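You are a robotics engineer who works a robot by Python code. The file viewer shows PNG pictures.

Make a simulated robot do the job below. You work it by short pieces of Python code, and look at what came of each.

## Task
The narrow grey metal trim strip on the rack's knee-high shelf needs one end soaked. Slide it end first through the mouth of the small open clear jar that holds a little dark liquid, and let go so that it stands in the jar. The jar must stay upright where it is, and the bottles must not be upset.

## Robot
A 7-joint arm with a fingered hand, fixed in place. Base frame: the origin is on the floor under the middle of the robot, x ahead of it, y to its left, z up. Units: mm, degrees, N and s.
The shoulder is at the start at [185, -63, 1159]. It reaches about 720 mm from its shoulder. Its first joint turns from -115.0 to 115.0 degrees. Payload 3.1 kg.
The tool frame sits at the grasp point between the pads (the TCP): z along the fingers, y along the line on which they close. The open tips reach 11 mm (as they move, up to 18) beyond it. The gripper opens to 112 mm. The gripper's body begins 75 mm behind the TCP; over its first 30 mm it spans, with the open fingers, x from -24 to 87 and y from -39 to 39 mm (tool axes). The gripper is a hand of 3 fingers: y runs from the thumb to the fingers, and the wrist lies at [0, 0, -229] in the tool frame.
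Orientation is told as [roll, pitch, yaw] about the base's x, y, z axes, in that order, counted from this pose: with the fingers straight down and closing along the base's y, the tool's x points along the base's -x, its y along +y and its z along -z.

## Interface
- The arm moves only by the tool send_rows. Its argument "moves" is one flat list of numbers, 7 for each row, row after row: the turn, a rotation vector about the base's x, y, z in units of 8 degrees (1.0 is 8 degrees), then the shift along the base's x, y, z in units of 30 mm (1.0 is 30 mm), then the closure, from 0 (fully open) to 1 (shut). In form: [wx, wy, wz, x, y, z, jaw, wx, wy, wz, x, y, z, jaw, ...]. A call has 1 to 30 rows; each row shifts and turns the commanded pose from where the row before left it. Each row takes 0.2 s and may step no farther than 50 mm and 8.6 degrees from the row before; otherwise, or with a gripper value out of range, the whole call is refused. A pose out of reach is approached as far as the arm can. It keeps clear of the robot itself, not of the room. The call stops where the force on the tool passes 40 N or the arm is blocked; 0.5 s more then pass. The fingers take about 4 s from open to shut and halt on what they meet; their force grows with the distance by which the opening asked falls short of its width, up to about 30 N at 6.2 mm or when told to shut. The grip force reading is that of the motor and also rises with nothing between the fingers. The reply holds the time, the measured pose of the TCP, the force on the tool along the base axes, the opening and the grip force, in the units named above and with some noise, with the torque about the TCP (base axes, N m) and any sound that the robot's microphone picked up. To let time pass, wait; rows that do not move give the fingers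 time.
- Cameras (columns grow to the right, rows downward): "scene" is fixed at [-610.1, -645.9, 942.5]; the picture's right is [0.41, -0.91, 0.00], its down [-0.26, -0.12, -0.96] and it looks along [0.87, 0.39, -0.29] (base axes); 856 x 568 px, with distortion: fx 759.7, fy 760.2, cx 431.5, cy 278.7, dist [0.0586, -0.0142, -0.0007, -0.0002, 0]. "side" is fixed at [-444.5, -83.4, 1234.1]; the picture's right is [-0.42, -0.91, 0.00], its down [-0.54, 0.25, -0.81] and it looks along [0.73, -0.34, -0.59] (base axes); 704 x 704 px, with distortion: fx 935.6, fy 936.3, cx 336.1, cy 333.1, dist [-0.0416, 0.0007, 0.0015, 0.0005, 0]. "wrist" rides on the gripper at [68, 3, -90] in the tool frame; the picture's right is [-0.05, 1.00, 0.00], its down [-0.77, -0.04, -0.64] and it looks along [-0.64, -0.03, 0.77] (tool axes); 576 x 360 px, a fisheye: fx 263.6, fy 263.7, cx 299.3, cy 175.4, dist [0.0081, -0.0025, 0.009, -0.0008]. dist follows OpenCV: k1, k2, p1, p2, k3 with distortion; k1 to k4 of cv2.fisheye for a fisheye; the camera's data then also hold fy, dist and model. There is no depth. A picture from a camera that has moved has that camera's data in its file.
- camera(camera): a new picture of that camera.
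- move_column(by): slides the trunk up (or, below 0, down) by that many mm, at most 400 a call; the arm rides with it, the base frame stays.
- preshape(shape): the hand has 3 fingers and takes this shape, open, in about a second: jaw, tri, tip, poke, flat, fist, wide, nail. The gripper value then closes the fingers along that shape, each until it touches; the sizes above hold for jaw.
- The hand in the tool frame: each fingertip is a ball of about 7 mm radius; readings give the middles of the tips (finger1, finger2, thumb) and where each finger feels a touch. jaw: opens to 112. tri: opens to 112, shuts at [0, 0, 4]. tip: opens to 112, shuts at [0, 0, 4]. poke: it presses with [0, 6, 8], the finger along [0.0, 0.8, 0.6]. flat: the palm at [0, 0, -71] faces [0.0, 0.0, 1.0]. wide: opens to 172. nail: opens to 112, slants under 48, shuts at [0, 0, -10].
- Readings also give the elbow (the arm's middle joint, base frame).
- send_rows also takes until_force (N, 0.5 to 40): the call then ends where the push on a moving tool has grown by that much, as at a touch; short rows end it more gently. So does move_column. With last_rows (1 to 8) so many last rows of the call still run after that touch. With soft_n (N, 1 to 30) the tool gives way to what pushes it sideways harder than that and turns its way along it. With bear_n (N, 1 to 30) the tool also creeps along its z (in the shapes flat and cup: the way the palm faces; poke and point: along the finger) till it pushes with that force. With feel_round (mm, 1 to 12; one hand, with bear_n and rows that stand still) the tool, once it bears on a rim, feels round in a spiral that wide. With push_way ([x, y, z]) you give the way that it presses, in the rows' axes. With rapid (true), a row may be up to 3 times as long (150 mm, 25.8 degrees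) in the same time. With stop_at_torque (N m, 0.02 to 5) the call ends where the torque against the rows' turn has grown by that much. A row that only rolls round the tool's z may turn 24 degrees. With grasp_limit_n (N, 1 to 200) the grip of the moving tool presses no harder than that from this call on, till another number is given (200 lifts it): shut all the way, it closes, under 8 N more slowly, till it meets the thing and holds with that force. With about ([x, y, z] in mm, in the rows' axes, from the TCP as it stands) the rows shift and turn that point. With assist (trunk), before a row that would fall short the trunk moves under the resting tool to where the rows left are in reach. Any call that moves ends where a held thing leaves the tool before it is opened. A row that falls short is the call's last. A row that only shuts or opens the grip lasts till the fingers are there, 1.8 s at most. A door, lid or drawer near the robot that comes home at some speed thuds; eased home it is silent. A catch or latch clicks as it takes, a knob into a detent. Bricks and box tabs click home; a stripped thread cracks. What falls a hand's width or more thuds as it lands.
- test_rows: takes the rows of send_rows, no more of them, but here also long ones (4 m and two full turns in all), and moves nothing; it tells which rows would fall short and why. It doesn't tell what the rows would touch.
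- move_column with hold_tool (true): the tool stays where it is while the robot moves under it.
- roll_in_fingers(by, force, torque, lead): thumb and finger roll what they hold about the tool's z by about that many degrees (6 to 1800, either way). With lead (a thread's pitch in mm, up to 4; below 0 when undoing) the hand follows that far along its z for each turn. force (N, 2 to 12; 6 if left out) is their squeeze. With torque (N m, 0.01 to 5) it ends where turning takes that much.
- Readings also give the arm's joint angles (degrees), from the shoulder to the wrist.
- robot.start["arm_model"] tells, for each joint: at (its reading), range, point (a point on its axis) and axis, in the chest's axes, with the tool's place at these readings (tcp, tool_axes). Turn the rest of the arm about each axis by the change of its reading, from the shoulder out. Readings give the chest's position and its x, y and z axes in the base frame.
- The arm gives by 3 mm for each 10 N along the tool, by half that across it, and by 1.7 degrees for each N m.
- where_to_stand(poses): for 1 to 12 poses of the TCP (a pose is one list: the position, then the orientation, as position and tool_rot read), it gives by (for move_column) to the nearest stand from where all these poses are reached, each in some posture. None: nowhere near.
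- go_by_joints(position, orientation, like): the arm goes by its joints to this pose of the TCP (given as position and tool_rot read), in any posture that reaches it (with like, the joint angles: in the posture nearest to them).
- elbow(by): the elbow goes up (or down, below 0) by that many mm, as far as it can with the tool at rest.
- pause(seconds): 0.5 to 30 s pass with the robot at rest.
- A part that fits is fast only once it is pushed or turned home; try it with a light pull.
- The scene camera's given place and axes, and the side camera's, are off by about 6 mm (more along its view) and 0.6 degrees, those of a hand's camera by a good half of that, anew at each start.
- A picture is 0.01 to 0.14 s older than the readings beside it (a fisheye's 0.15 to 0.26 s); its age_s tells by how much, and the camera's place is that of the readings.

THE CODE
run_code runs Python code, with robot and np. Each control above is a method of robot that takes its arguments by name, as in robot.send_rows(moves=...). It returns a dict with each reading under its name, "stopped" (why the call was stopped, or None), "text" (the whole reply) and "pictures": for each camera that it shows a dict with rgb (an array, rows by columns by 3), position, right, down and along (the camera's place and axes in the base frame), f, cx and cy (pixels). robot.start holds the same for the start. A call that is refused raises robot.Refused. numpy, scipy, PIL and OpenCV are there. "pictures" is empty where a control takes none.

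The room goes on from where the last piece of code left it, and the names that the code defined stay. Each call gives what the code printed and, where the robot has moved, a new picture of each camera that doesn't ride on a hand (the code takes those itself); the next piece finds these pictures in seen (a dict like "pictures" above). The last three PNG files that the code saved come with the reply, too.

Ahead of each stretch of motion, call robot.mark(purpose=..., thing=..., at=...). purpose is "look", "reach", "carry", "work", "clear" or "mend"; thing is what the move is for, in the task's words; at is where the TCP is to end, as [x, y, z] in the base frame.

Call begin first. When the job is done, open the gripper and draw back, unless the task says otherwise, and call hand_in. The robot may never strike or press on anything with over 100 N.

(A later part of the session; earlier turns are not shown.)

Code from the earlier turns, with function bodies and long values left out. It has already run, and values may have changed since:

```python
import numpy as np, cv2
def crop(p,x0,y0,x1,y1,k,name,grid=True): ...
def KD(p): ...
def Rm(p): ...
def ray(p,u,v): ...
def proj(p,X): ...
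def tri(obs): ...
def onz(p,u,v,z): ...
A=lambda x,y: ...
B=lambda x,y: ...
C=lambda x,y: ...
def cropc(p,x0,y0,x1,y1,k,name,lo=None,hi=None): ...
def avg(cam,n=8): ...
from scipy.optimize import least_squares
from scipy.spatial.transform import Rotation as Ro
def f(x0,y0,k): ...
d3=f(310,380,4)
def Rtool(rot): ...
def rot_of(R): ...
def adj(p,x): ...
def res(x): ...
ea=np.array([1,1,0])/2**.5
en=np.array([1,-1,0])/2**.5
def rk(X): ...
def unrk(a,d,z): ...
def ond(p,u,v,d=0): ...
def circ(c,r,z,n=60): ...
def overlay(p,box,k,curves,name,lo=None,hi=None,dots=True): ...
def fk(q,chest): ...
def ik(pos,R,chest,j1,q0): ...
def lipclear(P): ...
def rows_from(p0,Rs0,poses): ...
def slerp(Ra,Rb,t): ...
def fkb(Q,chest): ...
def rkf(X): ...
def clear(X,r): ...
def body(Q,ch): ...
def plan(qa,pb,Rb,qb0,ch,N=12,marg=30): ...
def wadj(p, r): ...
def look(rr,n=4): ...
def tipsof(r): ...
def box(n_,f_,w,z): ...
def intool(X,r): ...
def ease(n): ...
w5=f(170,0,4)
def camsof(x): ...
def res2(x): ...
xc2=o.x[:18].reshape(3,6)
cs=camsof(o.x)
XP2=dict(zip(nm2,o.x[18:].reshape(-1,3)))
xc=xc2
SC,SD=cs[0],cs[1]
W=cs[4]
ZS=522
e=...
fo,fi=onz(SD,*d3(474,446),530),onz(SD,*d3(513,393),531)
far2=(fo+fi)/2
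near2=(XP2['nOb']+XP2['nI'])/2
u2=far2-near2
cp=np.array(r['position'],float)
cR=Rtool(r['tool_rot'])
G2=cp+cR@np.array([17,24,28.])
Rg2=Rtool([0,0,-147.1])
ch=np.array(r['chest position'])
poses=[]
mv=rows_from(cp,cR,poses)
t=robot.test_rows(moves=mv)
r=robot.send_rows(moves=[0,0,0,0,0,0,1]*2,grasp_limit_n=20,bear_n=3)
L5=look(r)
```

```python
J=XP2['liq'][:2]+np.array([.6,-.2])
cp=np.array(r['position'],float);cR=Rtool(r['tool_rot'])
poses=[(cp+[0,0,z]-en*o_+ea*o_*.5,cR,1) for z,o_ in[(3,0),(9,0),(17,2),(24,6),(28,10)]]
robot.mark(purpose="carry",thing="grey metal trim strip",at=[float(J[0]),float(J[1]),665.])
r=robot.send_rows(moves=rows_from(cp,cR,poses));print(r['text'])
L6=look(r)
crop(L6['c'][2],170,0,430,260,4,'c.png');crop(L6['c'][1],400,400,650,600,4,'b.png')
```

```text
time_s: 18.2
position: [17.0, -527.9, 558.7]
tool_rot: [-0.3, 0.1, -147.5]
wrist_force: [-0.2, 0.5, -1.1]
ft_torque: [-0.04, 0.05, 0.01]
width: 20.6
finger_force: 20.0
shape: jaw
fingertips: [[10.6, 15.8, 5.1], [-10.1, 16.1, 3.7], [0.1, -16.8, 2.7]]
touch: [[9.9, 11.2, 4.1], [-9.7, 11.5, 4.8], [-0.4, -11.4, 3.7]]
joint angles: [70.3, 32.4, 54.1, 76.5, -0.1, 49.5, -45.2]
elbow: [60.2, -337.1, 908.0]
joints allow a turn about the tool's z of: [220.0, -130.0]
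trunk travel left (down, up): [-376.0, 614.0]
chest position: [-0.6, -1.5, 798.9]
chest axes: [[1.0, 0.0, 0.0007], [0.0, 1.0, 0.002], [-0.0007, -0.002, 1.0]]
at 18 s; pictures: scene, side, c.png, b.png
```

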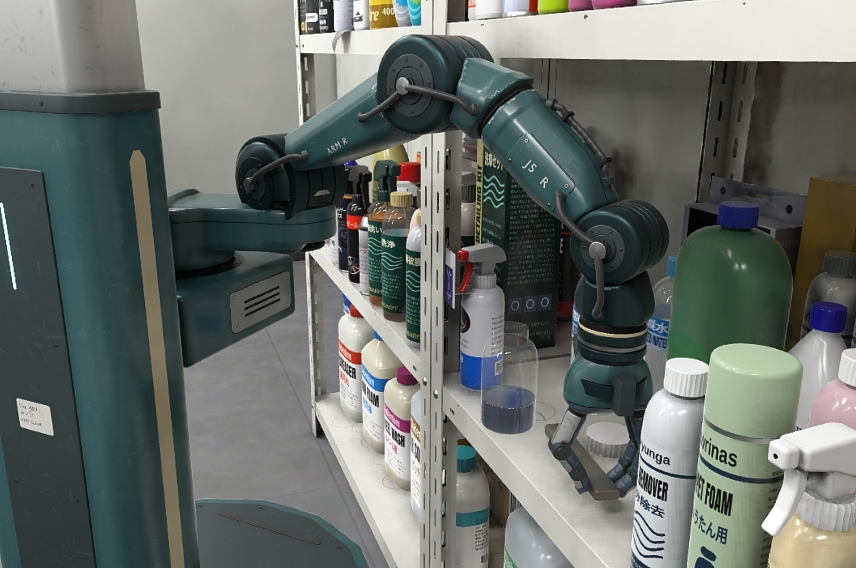

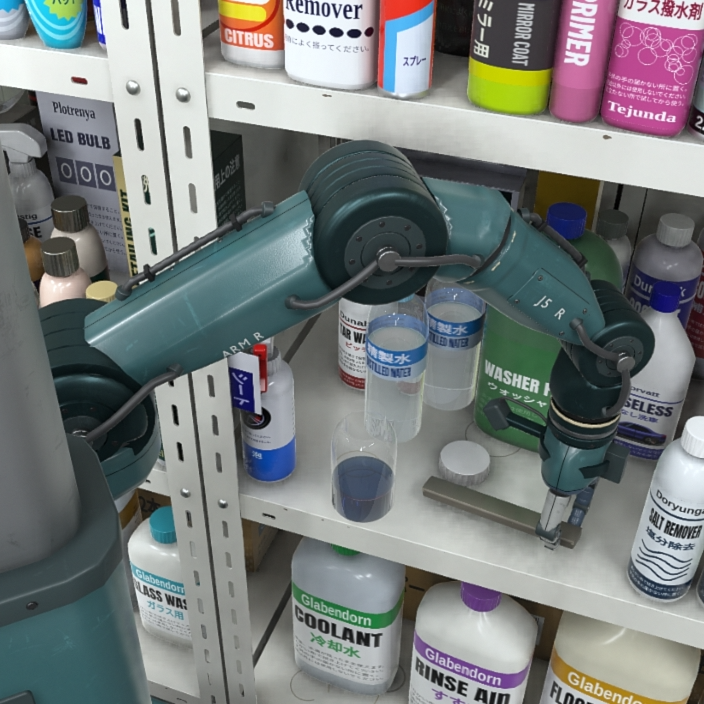

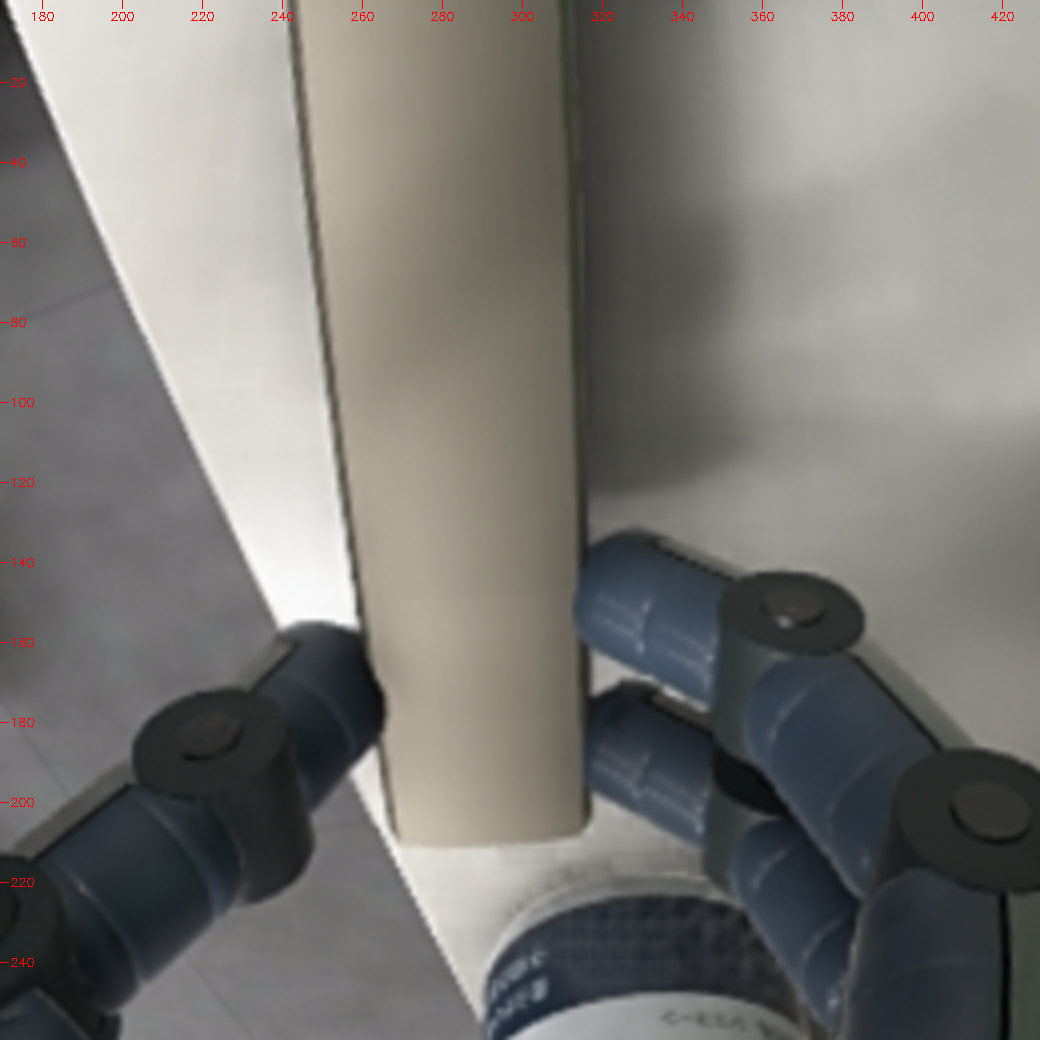

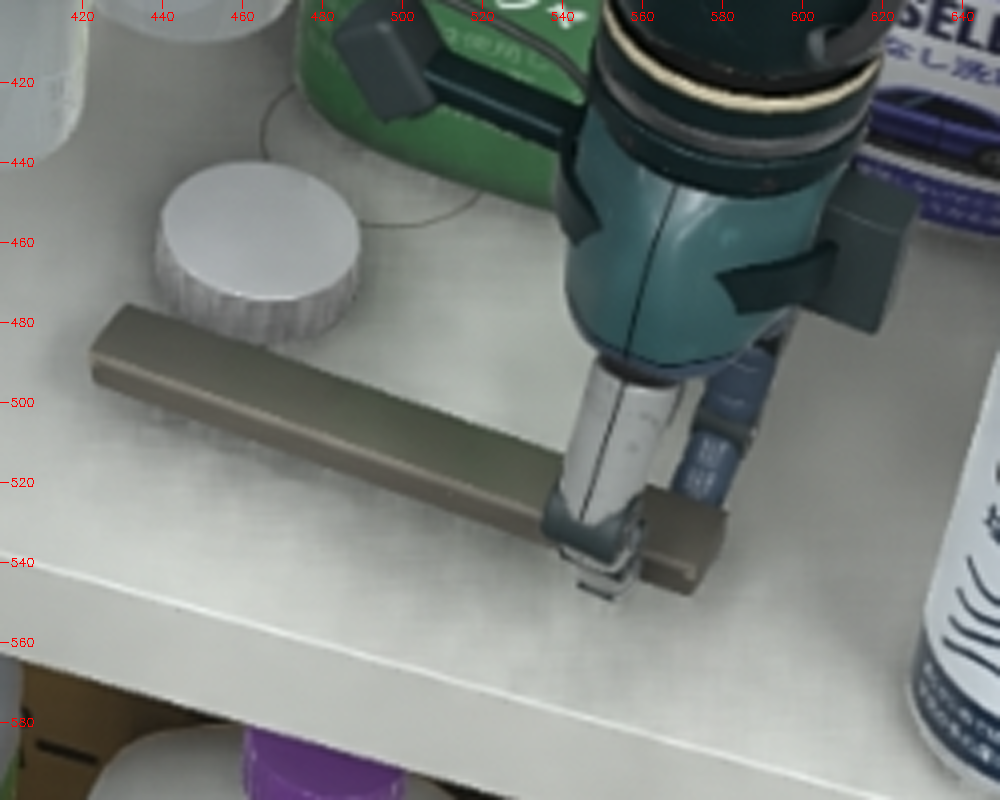

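```python
db=f(400,400,4)
crop(L6['c'][0],530,400,650,520,8,'a.png')
X,e=tri([(SC,545,428),(SD,*db(92,350))]);print(X,e,intool(X,r))
X,e=tri([(SC,596,500),(SD,*db(692,595))]);print(X,e,intool(X,r))
cp=np.array(r['position'],float);cR=Rtool(r['tool_rot']);ch=np.array(r['chest position'])
qa=np.array(r['joint angles']);P,t_,T=fk(qa,ch);print(t_-cp,rot_of(T));che=ch+cp-t_
HP=np.array([[x,0,6+max(0,x)*.08] for x in(-12,20,50,80,110,132)]+[[0,20,-10],[0,-20,-10],[0,35,-35],[0,-35,-35],[0,15,-95],[0,-15,-95],[72,3,-98],[0,0,-140],[0,0,-185],[0,0,-229]],float)
Ri=Rtool([0,-90,-10])
pb=np.r_[J,805]-Ri[:,2]*14
qb,c=ik(pb,Ri,che,72,np.array([80,42,50,114,-121,-98,-76.]));print(qb,c)
Q=plan(qa,pb,Ri,qb,che,N=14,marg=25)
X,rad,p,T=body(Q,che);c=clear(X,rad)
for i in range(len(Q)): print(Q[i].round(),rk(p[i]),'tip',rk(X[i,5]),'clr strip',c[i,:6].min().round(),'hand',c[i,6:16].min().round(),'arm',c[i,16:].min().round(),'g',(-T[i][2]).round(2))
print(robot.test_rows(moves=rows_from(cp,cR,[(p[i],T[i],1) for i in range(1,len(Q))]+[(pb-[0,0,140],Ri,1)]))['text'])
```

```text
[ 129.  -443.6  540.3] [1.7, 1.7] [139.72 -10.82  18.7 ]
[  -5.3 -529.3  549.7] [0.2, 0.2] [-19.58 -10.75   9.02]
[0.14 0.95 0.22] [  -0.09    0.01 -147.44]
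[  72.     58.98   29.01  122.49 -117.83 -104.2   -65.02] 6.074028084621506e-23
[ 70.  32.  54.  76.  -0.  50. -45.] [-361.3   32.3  558.7] tip [-232.4   60.7  542.2] clr strip 8.0 hand 29.0 arm 14.0 g [-0.  0.  1.]
[ 72.  33.  42.  94.   2.  37. -51.] [-360.4   20.8  583.7] tip [-232.5   44.8  555.9] clr strip 22.0 hand 49.0 arm 13.0 g [ 0.09 -0.1   0.99]
[ 71.  32.  33. 108.  -1.  23. -54.] [-355.8   17.3  604.9] tip [-232.    30.5  557.8] clr strip 24.0 hand 58.0 arm 23.0 g [ 0.24 -0.15  0.96]
[ 70.  32.  25. 119. -10.  10. -52.] [-348.8   19.1  623.7] tip [-233.4   19.5  557.5] clr strip 23.0 hand 52.0 arm 24.0 g [ 0.39 -0.18  0.9 ]
[ 69.  34.  20. 129. -22.  -3. -48.] [-341.    23.3  640.6] tip [-236.8   11.6  558.8] clr strip 25.0 hand 49.0 arm 36.0 g [ 0.52 -0.2   0.83]
[ 69.  38.  16. 136. -36. -15. -45.] [-332.6   28.   657.4] tip [-240.4    6.7  564. ] clr strip 30.0 hand 55.0 arm 54.0 g [ 0.61 -0.23  0.76]
[ 70.  43.  14. 140. -52. -27. -42.] [-323.2   32.2  675.2] tip [-243.1    3.9  572.9] clr strip 39.0 hand 66.0 arm 76.0 g [ 0.69 -0.25  0.68]
[ 71.  48.  12. 142. -66. -38. -41.] [-312.    35.   694.4] tip [-244.2    2.2  584.7] clr strip 43.0 hand 80.0 arm 97.0 g [ 0.76 -0.26  0.6 ]
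[ 73.  52.  12. 142. -79. -49. -42.] [-297.8   35.2  715. ] tip [-242.4    1.1  598.9] clr strip 42.0 hand 95.0 arm 117.0 g [ 0.81 -0.26  0.52]
[ 74.  56.  12. 141. -89. -60. -44.] [-281.7   33.7  736.3] tip [-238.9    1.3  614.6] clr strip 38.0 hand 106.0 arm 133.0 g [ 0.87 -0.25  0.43]
[ 76.  58.  14. 138. -97. -71. -47.] [-264.3   31.1  757.6] tip [-234.     3.2  631.1] clr strip 33.0 hand 114.0 arm 142.0 g [ 0.92 -0.21  0.35]
[  77.   58.   15.  134. -103.  -80.  -50.] [-245.8   28.   777.8] tip [-227.4    7.5  647.6] clr strip 26.0 hand 119.0 arm 146.0 g [ 0.95 -0.15  0.26]
[  77.   58.   18.  131. -109.  -89.  -55.] [-225.2   25.   795. ] tip [-216.7   14.6  662.6] clr strip 21.0 hand 113.0 arm 147.0 g [ 0.98 -0.08  0.18]
[  77.   56.   22.  128. -113.  -97.  -60.] [-199.6   23.3  804.7] tip [-192.3   25.5  671.9] clr strip 19.0 hand 110.0 arm 143.0 g [ 1.   -0.04  0.09]
[  76.   54.   28.  125. -117. -103.  -66.] [-172.5   21.8  805. ] tip [-163.    35.3  673. ] clr strip 20.0 hand 98.0 arm 130.0 g [ 1. -0.  0.]
every row is in reach
fingertips at the last pose, as now bent (base frame): [[152.0, -372.0, 655.0], [151.0, -371.0, 675.0], [145.0, -404.0, 665.0]]
at 18 s; pictures: scene, side, a.png
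```

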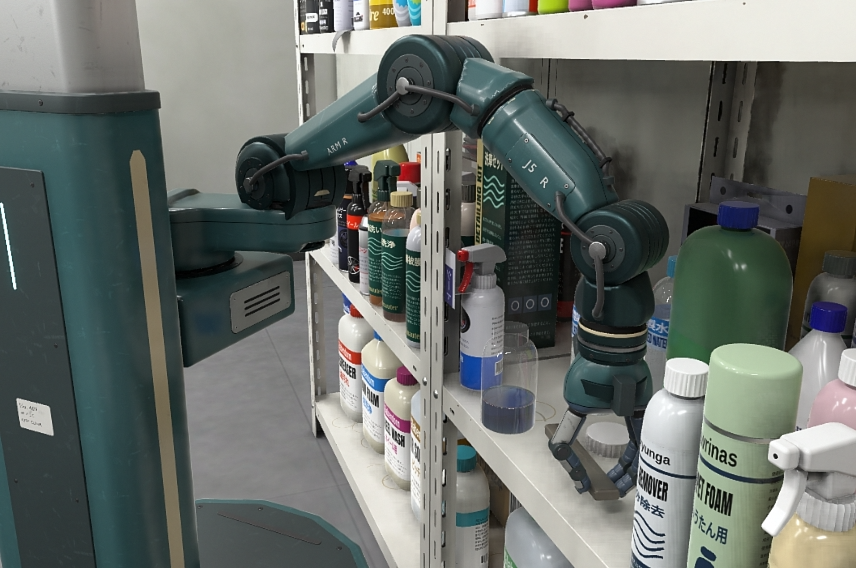

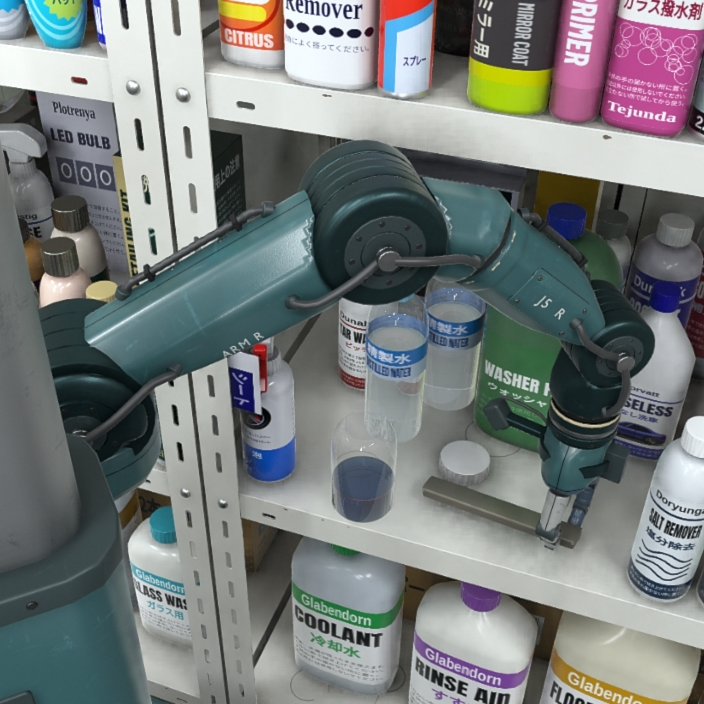

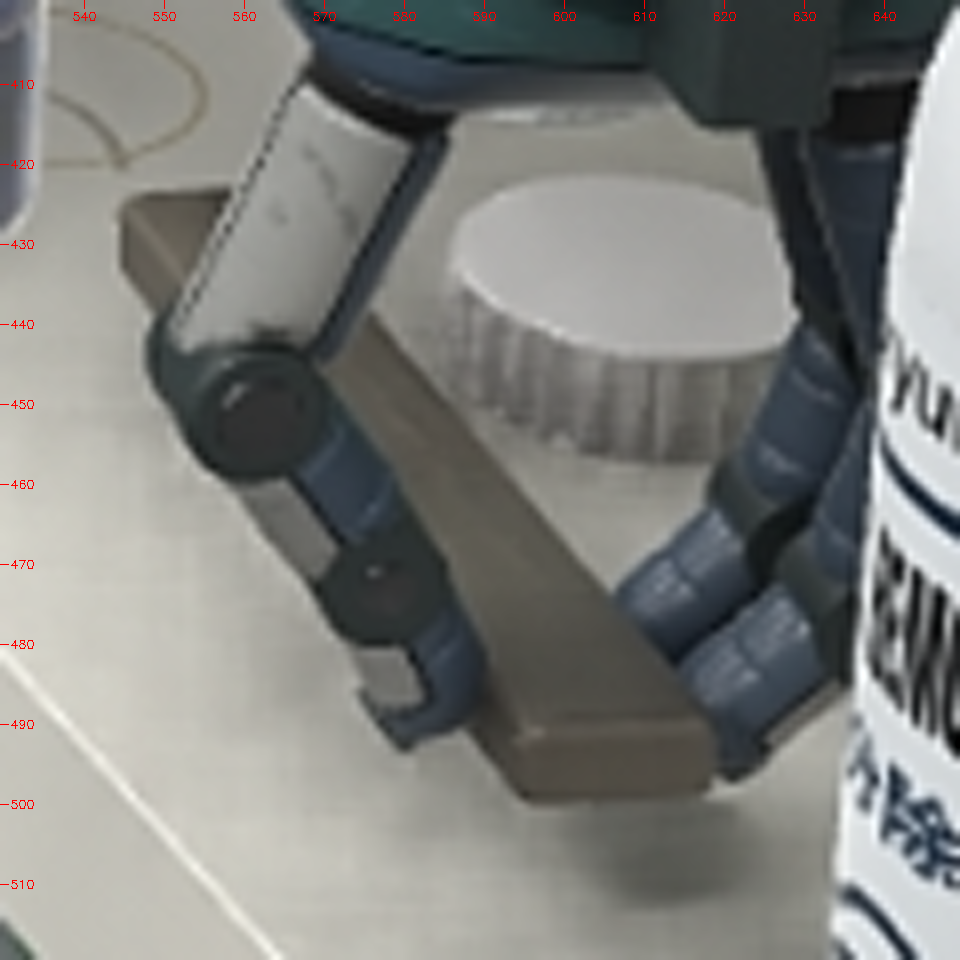

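```python
from scipy.interpolate import CubicSpline
HP[:6,2]=7.5+HP[:6,0]*.11
Ri=Rtool([0,-85,-10])
tipt=np.array([139.5,0,21.])
pb=np.r_[J,664]-Ri@tipt
qb,c=ik(pb,Ri,che,72,np.array([80,42,50,114,-121,-98,-76.]))
Q=plan(qa,pb,Ri,qb,che,N=14,marg=28)
X,rad,p,T=body(Q,che)
ang=np.degrees(np.linalg.norm(Ro.from_matrix(T[1:]@T[:-1].transpose(0,2,1)).as_rotvec(),axis=1))
ds=np.hypot(ang/8,np.linalg.norm(np.diff(p,axis=0),axis=1)/25);S=np.r_[0,np.cumsum(ds)];S/=S[-1]
N=30;w=np.minimum(1,np.minimum(np.arange(1,N+1)/5,np.arange(N,0,-1)/5));ss=np.cumsum(w)/w.sum()
Qr=CubicSpline(S,Q)(ss);X,rad,p,T=body(Qr,che);c=clear(X,rad)
mv=rows_from(cp,cR,[(p[i],T[i],1) for i in range(N)]);M=np.array(mv).reshape(-1,7)
print('max step',np.linalg.norm(M[:,:3],axis=1).max()*8,np.linalg.norm(M[:,3:6],axis=1).max()*30)
print('strip',c[:,:6].min((1,2)).round());print('arm',c[:,16:].min((1,2)).round());print('com d',rk(X[:,2])[:,1]);print(Qr[::3].round())
t=robot.test_rows(moves=mv);print(t['text'])
ok='every row' in t['text'] and c[:,16:].min()>11 and c[5:,:6].min()>12 and np.linalg.norm(M[:,:3],axis=1).max()*8<8.5
if ok:
    robot.mark(purpose="carry",thing="grey metal trim strip",at=[float(x) for x in pb])
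    r=robot.send_rows(moves=mv);print(r['text'],pb)
```

```text
max step 6.65431915629302 14.445312026447178
strip [ 7. 13. 20. 24. 26. 26. 26. 26. 27. 29. 33. 37. 43. 48. 47. 46. 45. 42.
 40. 36. 32. 29. 27. 24. 21. 21. 21. 21. 19. 18.]
arm [ 12.  11.  13.  19.  24.  23.  25.  28.  35.  43.  54.  65.  76.  87.
  97. 107. 116. 124. 131. 137. 141. 144. 144. 144. 143. 140. 136. 132.
 129. 128.]
com d [41.1 37.6 33.  27.7 22.5 19.  17.2 16.8 17.5 18.8 20.6 22.6 24.6 26.2
 27.3 27.9 28.1 28.1 28.  27.8 27.7 27.7 27.9 28.4 29.6 31.1 32.1 32.7
 33.  33.1]
[[  71.   33.   53.   79.    1.   48.  -46.]
 [  73.   33.   40.   96.    4.   36.  -53.]
 [  72.   32.   25.  118.   -5.   13.  -55.]
 [  70.   34.   16.  133.  -26.   -7.  -48.]
 [  70.   42.   11.  141.  -53.  -26.  -42.]
 [  72.   50.    9.  142.  -76.  -44.  -40.]
 [  75.   55.    9.  140.  -92.  -61.  -42.]
 [  77.   57.   11.  135. -103.  -76.  -47.]
 [  77.   56.   15.  129. -111.  -90.  -54.]
 [  77.   53.   21.  126. -116.  -98.  -61.]]
every row is in reach
fingertips at the last pose, as now bent (base frame): [[156.0, -373.0, 795.0], [157.0, -373.0, 815.0], [150.0, -405.0, 805.0]]
time_s: 25.3
position: [148.5, -388.4, 806.8]
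tool_rot: [-0.7, -84.9, -9.1]
wrist_force: [-0.5, 0.3, -1.2]
ft_torque: [0.02, -0.01, 0.0]
width: 21.3
finger_force: 19.6
shape: jaw
fingertips: [[9.2, 15.2, 3.3], [-10.1, 16.1, 3.7], [0.1, -16.8, 2.7]]
touch: [[10.2, 11.9, 4.1], [-10.0, 12.3, 4.1], [0.5, -11.6, 3.4]]
joint angles: [78.1, 49.6, 22.7, 126.2, -116.8, -99.5, -62.6]
elbow: [17.3, -233.0, 1003.2]
joints allow a turn about the tool's z of: [230.0, -110.0]
trunk travel left (down, up): [-376.0, 614.0]
chest position: [-0.8, -1.0, 798.9]
chest axes: [[1.0, 0.0, 0.001], [0.0, 1.0, 0.0013], [-0.001, -0.0013, 1.0]] [ 148.22 -387.86  804.8 ]
at 25 s; pictures: scene, side
```

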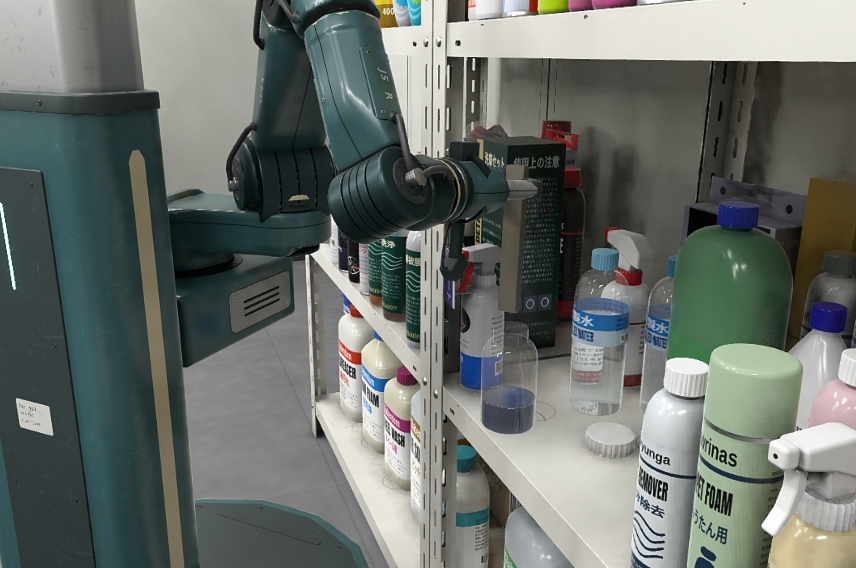

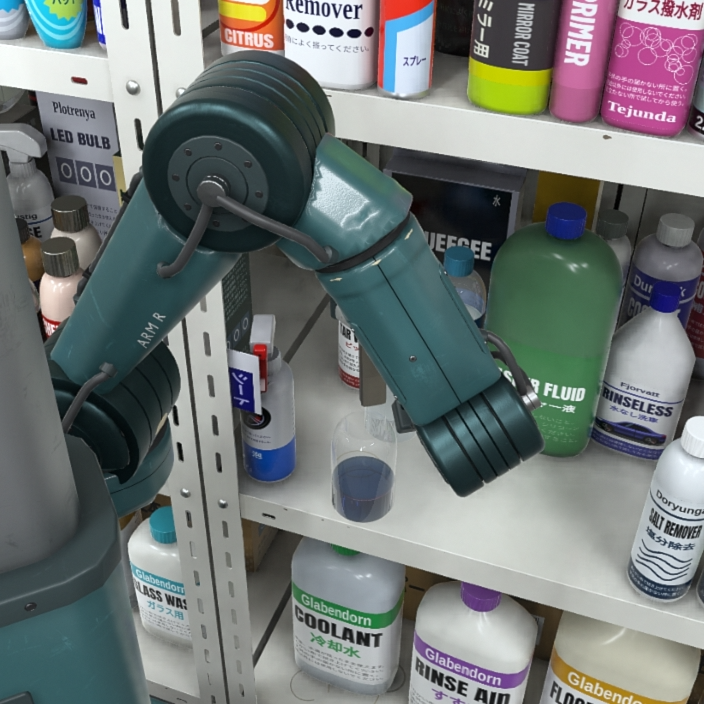

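```python
L7=look(r,6)
Jc=XP2['liq'][:2]
cur=[circ(Jc,30,554.3),circ(Jc,20,640)]
overlay(L7['c'][0],(470,155,560,355),5,cur,'a.png')
overlay(L7['c'][1],(320,335,420,455),9,cur,'b.png')
crop(L7['c'][2],170,0,430,260,4,'c.png')
```

```text
at 25 s; pictures: a.png, b.png, c.png
```

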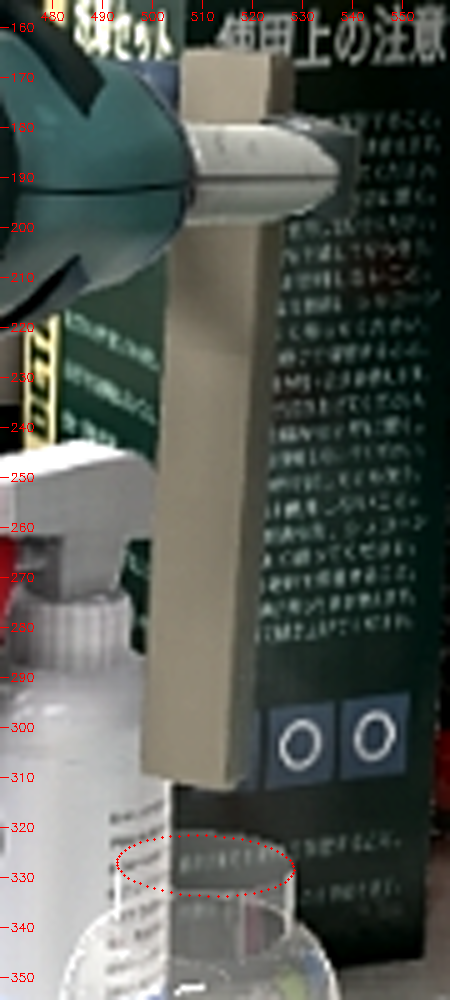

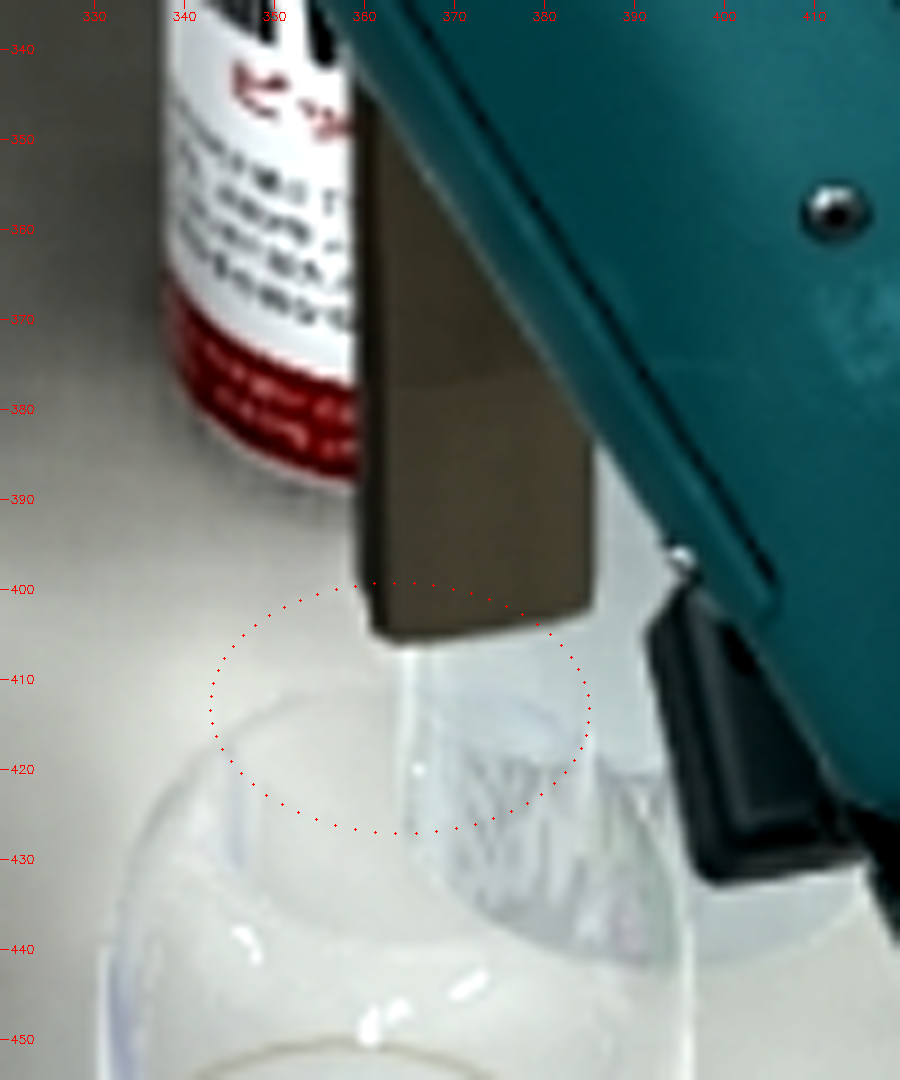

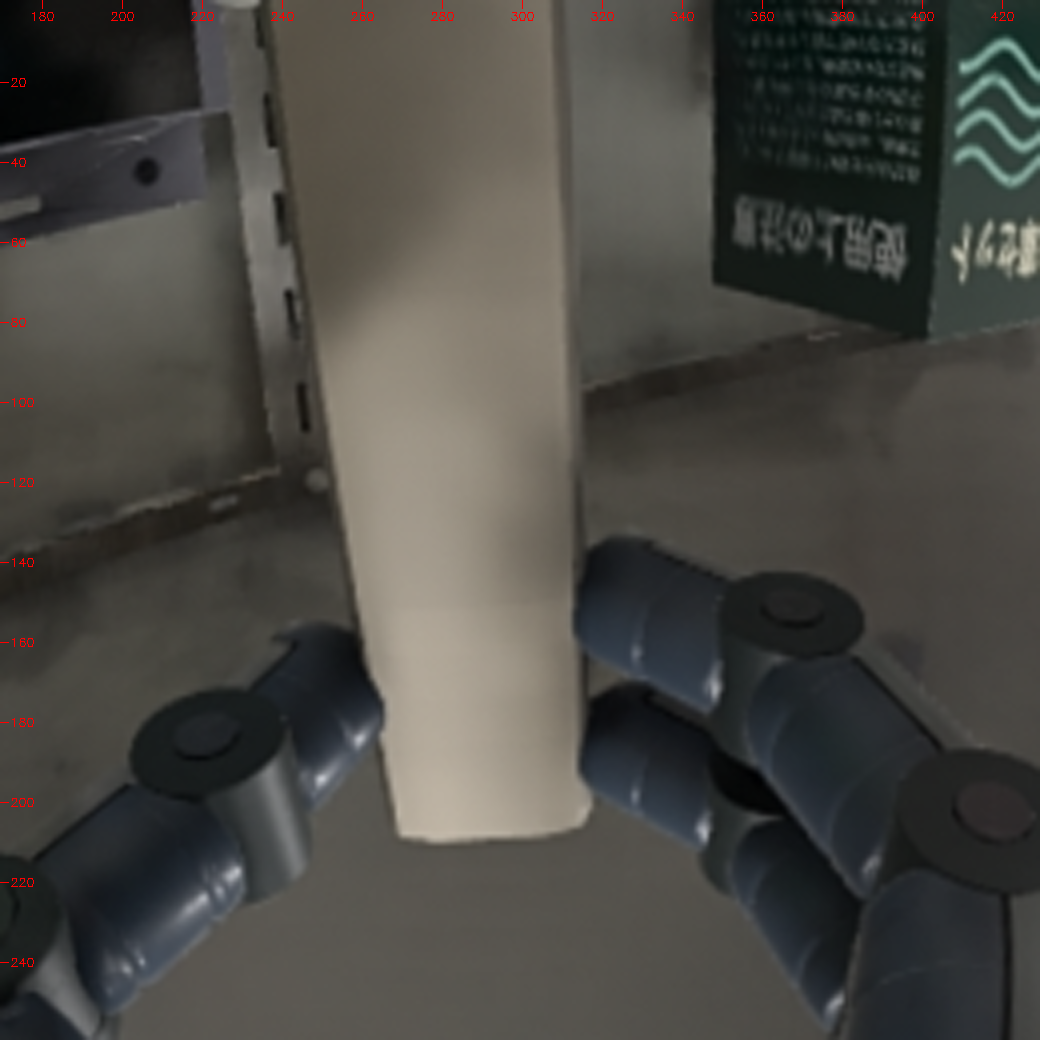

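```python
s7=f(470,155,5);d7=f(320,335,9)
cp=np.array(r['position'],float);cR=Rtool(r['tool_rot'])
for a_,b_ in[((142,772),(376,637)),((228,789),(593,607))]:
    X,e=tri([(SC,*s7(*a_)),(SD,*d7(*b_))]);print(X,e,intool(X,r))
prof=np.array([[-11.3,5],[11.3,5],[11.3,-2.5],[9.8,-4.1],[5,-4.8],[0,-5],[-5,-4.8],[-9.8,-4.1],[-11.3,-2.5],[-11.3,5]])
def smodel(x,r):
    # x: top end (3), tip y,z, roll
    top=x[:3];d=np.array([159.4,x[3]-x[1],x[4]-x[2]]);d/=np.linalg.norm(d)
    yy=np.array([0,np.cos(np.radians(x[5])),np.sin(np.radians(x[5]))]);yy-=d*(yy@d);yy/=np.linalg.norm(yy);zz=np.cross(d,yy)
    sec=prof[:,:1]*yy+prof[:,1:]*zz;R=Rtool(r['tool_rot']);p=np.array(r['position'])
    return lambda t:(top+d*159.4*t+sec)@R.T+p, top@R.T+p,(top+d*159.4)@R.T+p
def rs(x):
    m,_,_=smodel(x,r);a0,a1=proj(SC,m(0)),proj(SC,m(1));b1=proj(SD,m(1))
    return np.r_[a0[:,0].min()-s7(180,0)[0],a0[:,0].max()-s7(291,0)[0],a0[:,1].min()-s7(0,46)[1],a1[:,0].min()-s7(141,0)[0],a1[:,0].max()-s7(247,0)[0],a1[:,1].max()-s7(0,789)[1],
      b1[:,0].min()-d7(357,0)[0],b1[:,0].max()-d7(594,0)[0],b1[:,1].max()-d7(0,646)[1],(x[:3]-[-20,0,5.5])/1.0,x[5]/4]
o=least_squares(rs,[-20,0,6,0,10,0]);xs=o.x;print(xs,o.fun)
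m,top,tip=smodel(xs,r);print(top,tip,Jc)
overlay(L7['c'][0],(480,280,540,350),12,[m(1),circ(Jc,20,640)],'a.png',dots=False)
overlay(L7['c'][1],(330,380,400,445),12,[m(1),circ(Jc,20,640)],'b.png',dots=False)
```

```text
[ 141.3 -378.6  665.2] [0.1, 0.1] [141.81   8.59   3.86]
[ 135.5 -400.6  666.1] [0.3, 0.3] [141.11 -14.08   1.82]
[-18.86   0.39   5.25  -2.96   4.9   -0.72] [ 0.26  0.24 -0.22 -0.31 -0.26 -0.57  0.48 -0.05 -0.5   1.14  0.39 -0.25
 -0.18]
[ 155.38 -389.18  825.12] [ 140.47 -390.17  666.42] [ 156.25 -389.18]
at 25 s; pictures: a.png, b.png
```

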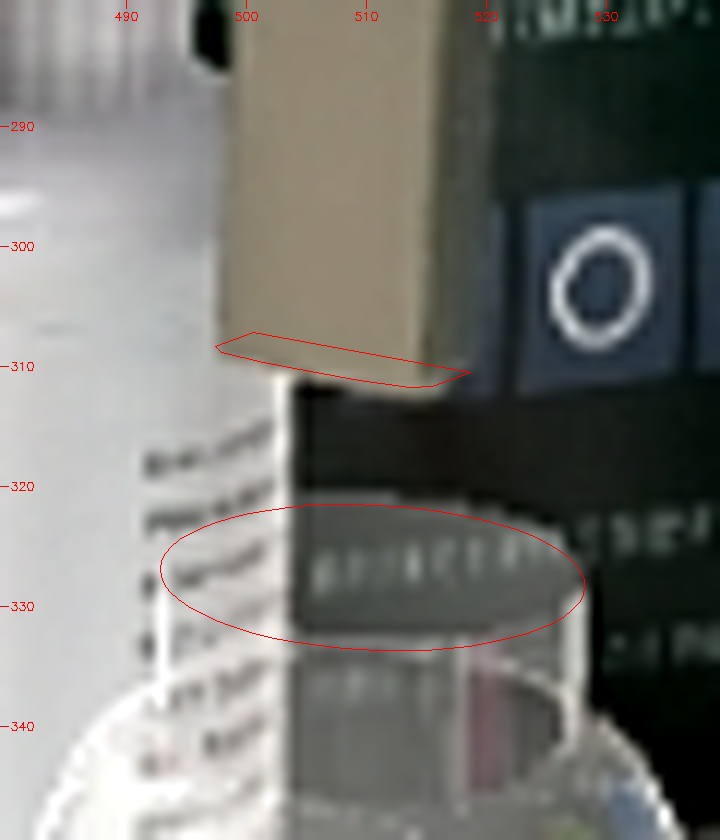

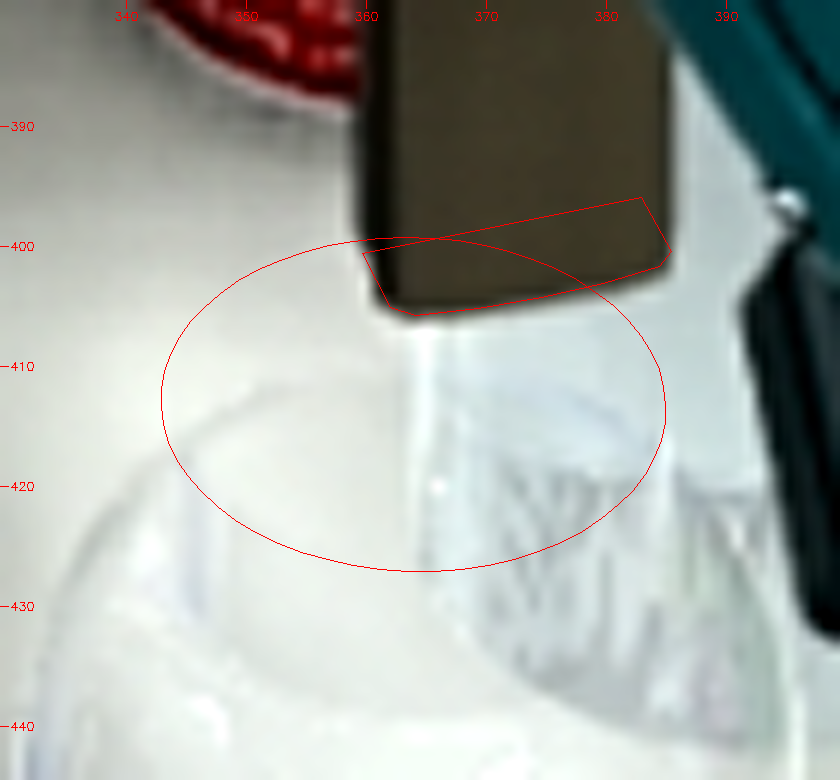

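```python
def target(r,xs,ztip,xy):
    cp=np.array(r['position'],float);cR=Rtool(r['tool_rot'])
    m,top,tip=smodel(xs,r);d=(tip-top)/np.linalg.norm(tip-top);ax=np.cross(d,[0,0,-1.])
    Rc=Ro.from_rotvec(ax/np.linalg.norm(ax)*np.arcsin(np.linalg.norm(ax))).as_matrix()
    return np.r_[xy,ztip]+Rc@(cp-tip),Rc@cR
pt,RT=target(r,xs,647,Jc);print(pt,rot_of(RT))
poses=[(cp+(pt-cp)*e,slerp(cR,RT,e),1) for e in ease(6)]
t=robot.test_rows(moves=rows_from(cp,cR,poses+[(pt-[0,0,125],RT,1)]));print(t['text'])
if 'every row' in t['text']:
    robot.mark(purpose="carry",thing="grey metal trim strip",at=[float(x) for x in pt-[0,0,122]])
    r=robot.send_rows(moves=rows_from(cp,cR,poses));print(r['text'])
    L8=look(r,6);m,top,tip=smodel(xs,r);print(top,tip)
    overlay(L8['c'][0],(480,280,540,350),12,[m(1),circ(Jc,20,640)],'a.png',dots=False)
    overlay(L8['c'][1],(330,380,400,445),12,[m(1),circ(Jc,20,640)],'b.png',dots=False)
```

```text
[ 151.11 -388.29  787.53] [  96.12  -88.79 -105.87]
every row is in reach
fingertips at the last pose, as now bent (base frame): [[159.0, -373.0, 651.0], [159.0, -373.0, 671.0], [152.0, -405.0, 661.0]]
time_s: 26.9
position: [151.5, -388.3, 786.2]
tool_rot: [97.5, -88.6, -107.4]
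wrist_force: [-0.1, -0.6, -1.8]
ft_torque: [0.0, -0.03, -0.03]
width: 20.9
finger_force: 19.8
shape: jaw
fingertips: [[9.2, 15.2, 3.3], [-10.1, 16.1, 3.7], [0.1, -16.8, 2.7]]
touch: [[10.5, 11.3, 3.7], [-10.5, 10.9, 3.6], [-0.1, -12.5, 3.0]]
joint angles: [78.2, 49.4, 30.8, 127.2, -116.0, -100.2, -69.1]
elbow: [-0.8, -254.6, 982.9]
joints allow a turn about the tool's z of: [240.0, -110.0]
trunk travel left (down, up): [-376.0, 614.0]
chest position: [-0.8, -1.0, 798.9]
chest axes: [[1.0, 0.0, 0.001], [0.0, 1.0, 0.0013], [-0.001, -0.0013, 1.0]]
[ 156.6  -389.26  805.08] [ 156.84 -388.78  645.68]
at 27 s; pictures: scene, side, a.png, b.png
```

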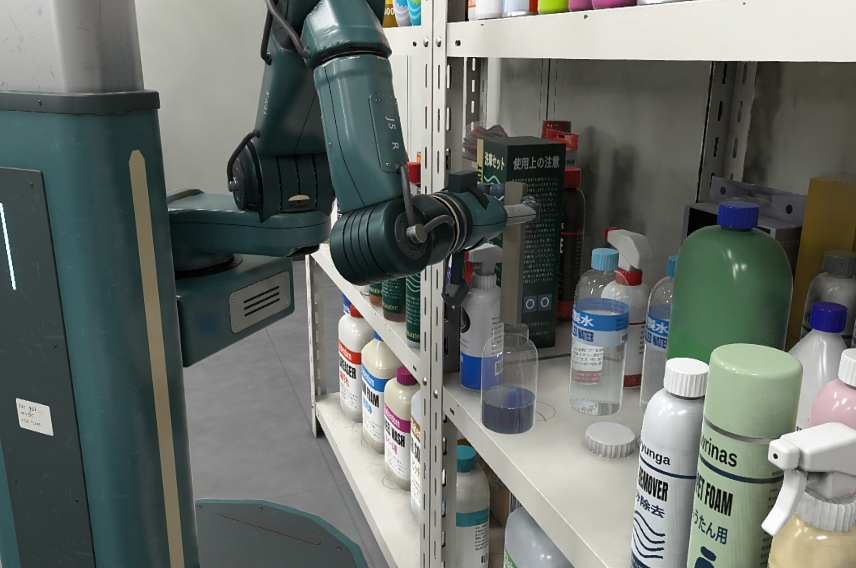

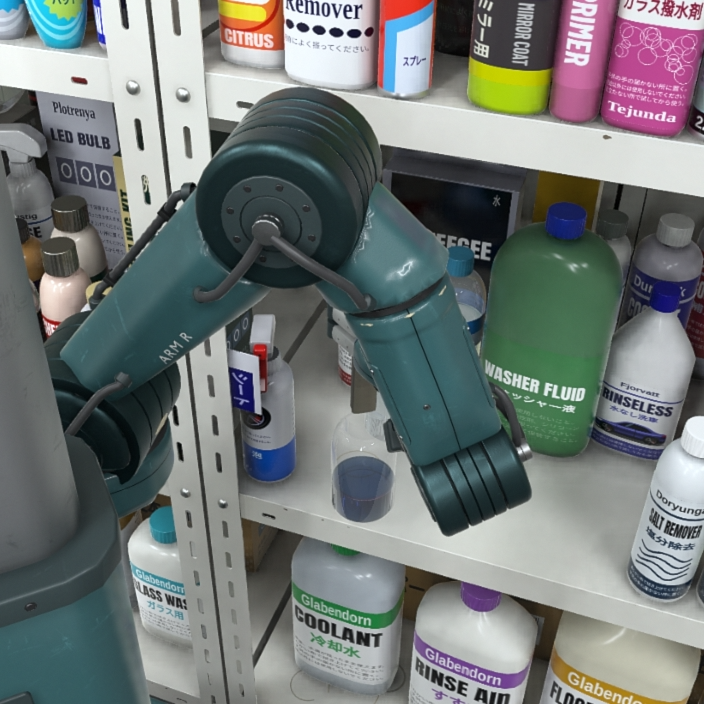

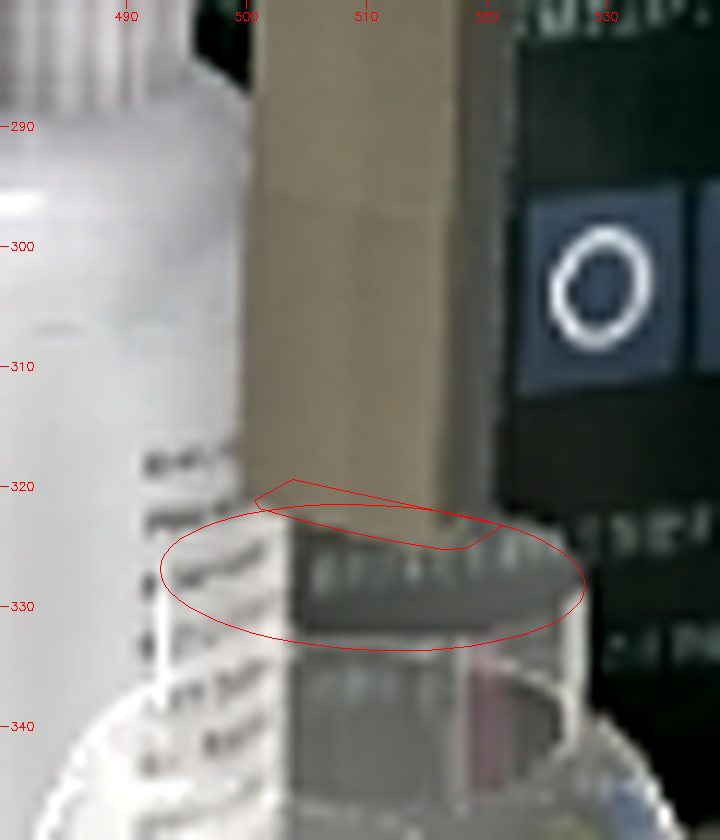

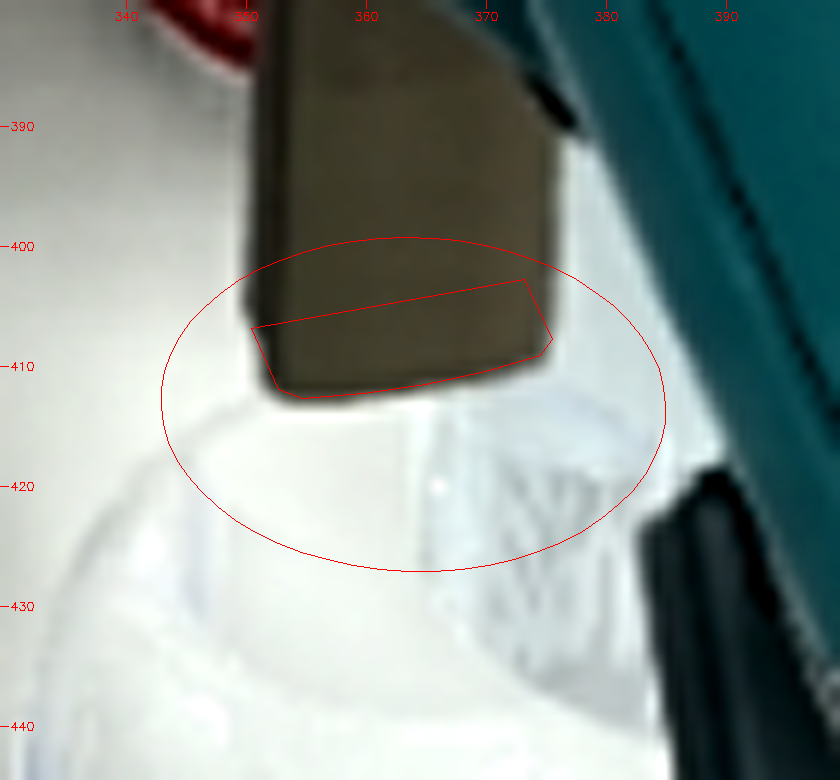

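```python
cp=np.array(r['position'],float);cR=Rtool(r['tool_rot'])
dz=[3,7]+list(range(12,113,10))+[115,117,118.5,120,121.5,123,124.5,126]
poses=[(cp+[-.7,-.7,-z],cR,1) for z in dz]
robot.mark(purpose="carry",thing="grey metal trim strip",at=[float(x) for x in cp+[-.7,-.7,-122]])
r=robot.send_rows(moves=rows_from(cp,cR,poses),until_force=2.5);print(r['text'])
L9=look(r,4);m,top,tip=smodel(xs,r);print(top,tip)
overlay(L9['c'][0],(450,270,570,445),6,[m(1),circ(Jc,20,640),circ(Jc,30,554.3)],'a.png')
crop(L9['c'][2],130,0,470,260,3,'c.png')
```

```text
time_s: 33.5
position: [152.4, -389.6, 664.2]
tool_rot: [97.3, -88.6, -107.1]
wrist_force: [0.3, -0.4, 2.4]
ft_torque: [-0.04, -0.01, -0.01]
width: 20.9
finger_force: 20.1
shape: jaw
fingertips: [[9.2, 16.3, 3.9], [-10.1, 16.1, 3.7], [0.1, -16.8, 2.7]]
touch: [[10.0, 11.9, 4.2], [-10.1, 12.4, 3.2], [-0.3, -12.2, 2.9]]
joint angles: [79.0, 48.0, 59.7, 117.4, -117.2, -91.4, -86.1]
elbow: [-45.5, -313.1, 887.2]
joints allow a turn about the tool's z of: [260.0, -90.0]
trunk travel left (down, up): [-376.0, 614.0]
chest position: [-1.0, -0.9, 799.0]
chest axes: [[1.0, 0.0, 0.0013], [0.0, 1.0, 0.0012], [-0.0013, -0.0012, 1.0]]
stopped in row 21: the force on the tool changed by as much as was asked; the commanded pose now lies on the row's line, as far along as the tool got
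[ 157.51 -390.55  683.08] [ 157.73 -390.07  523.68]
at 34 s; pictures: scene, side, a.png, c.png
```

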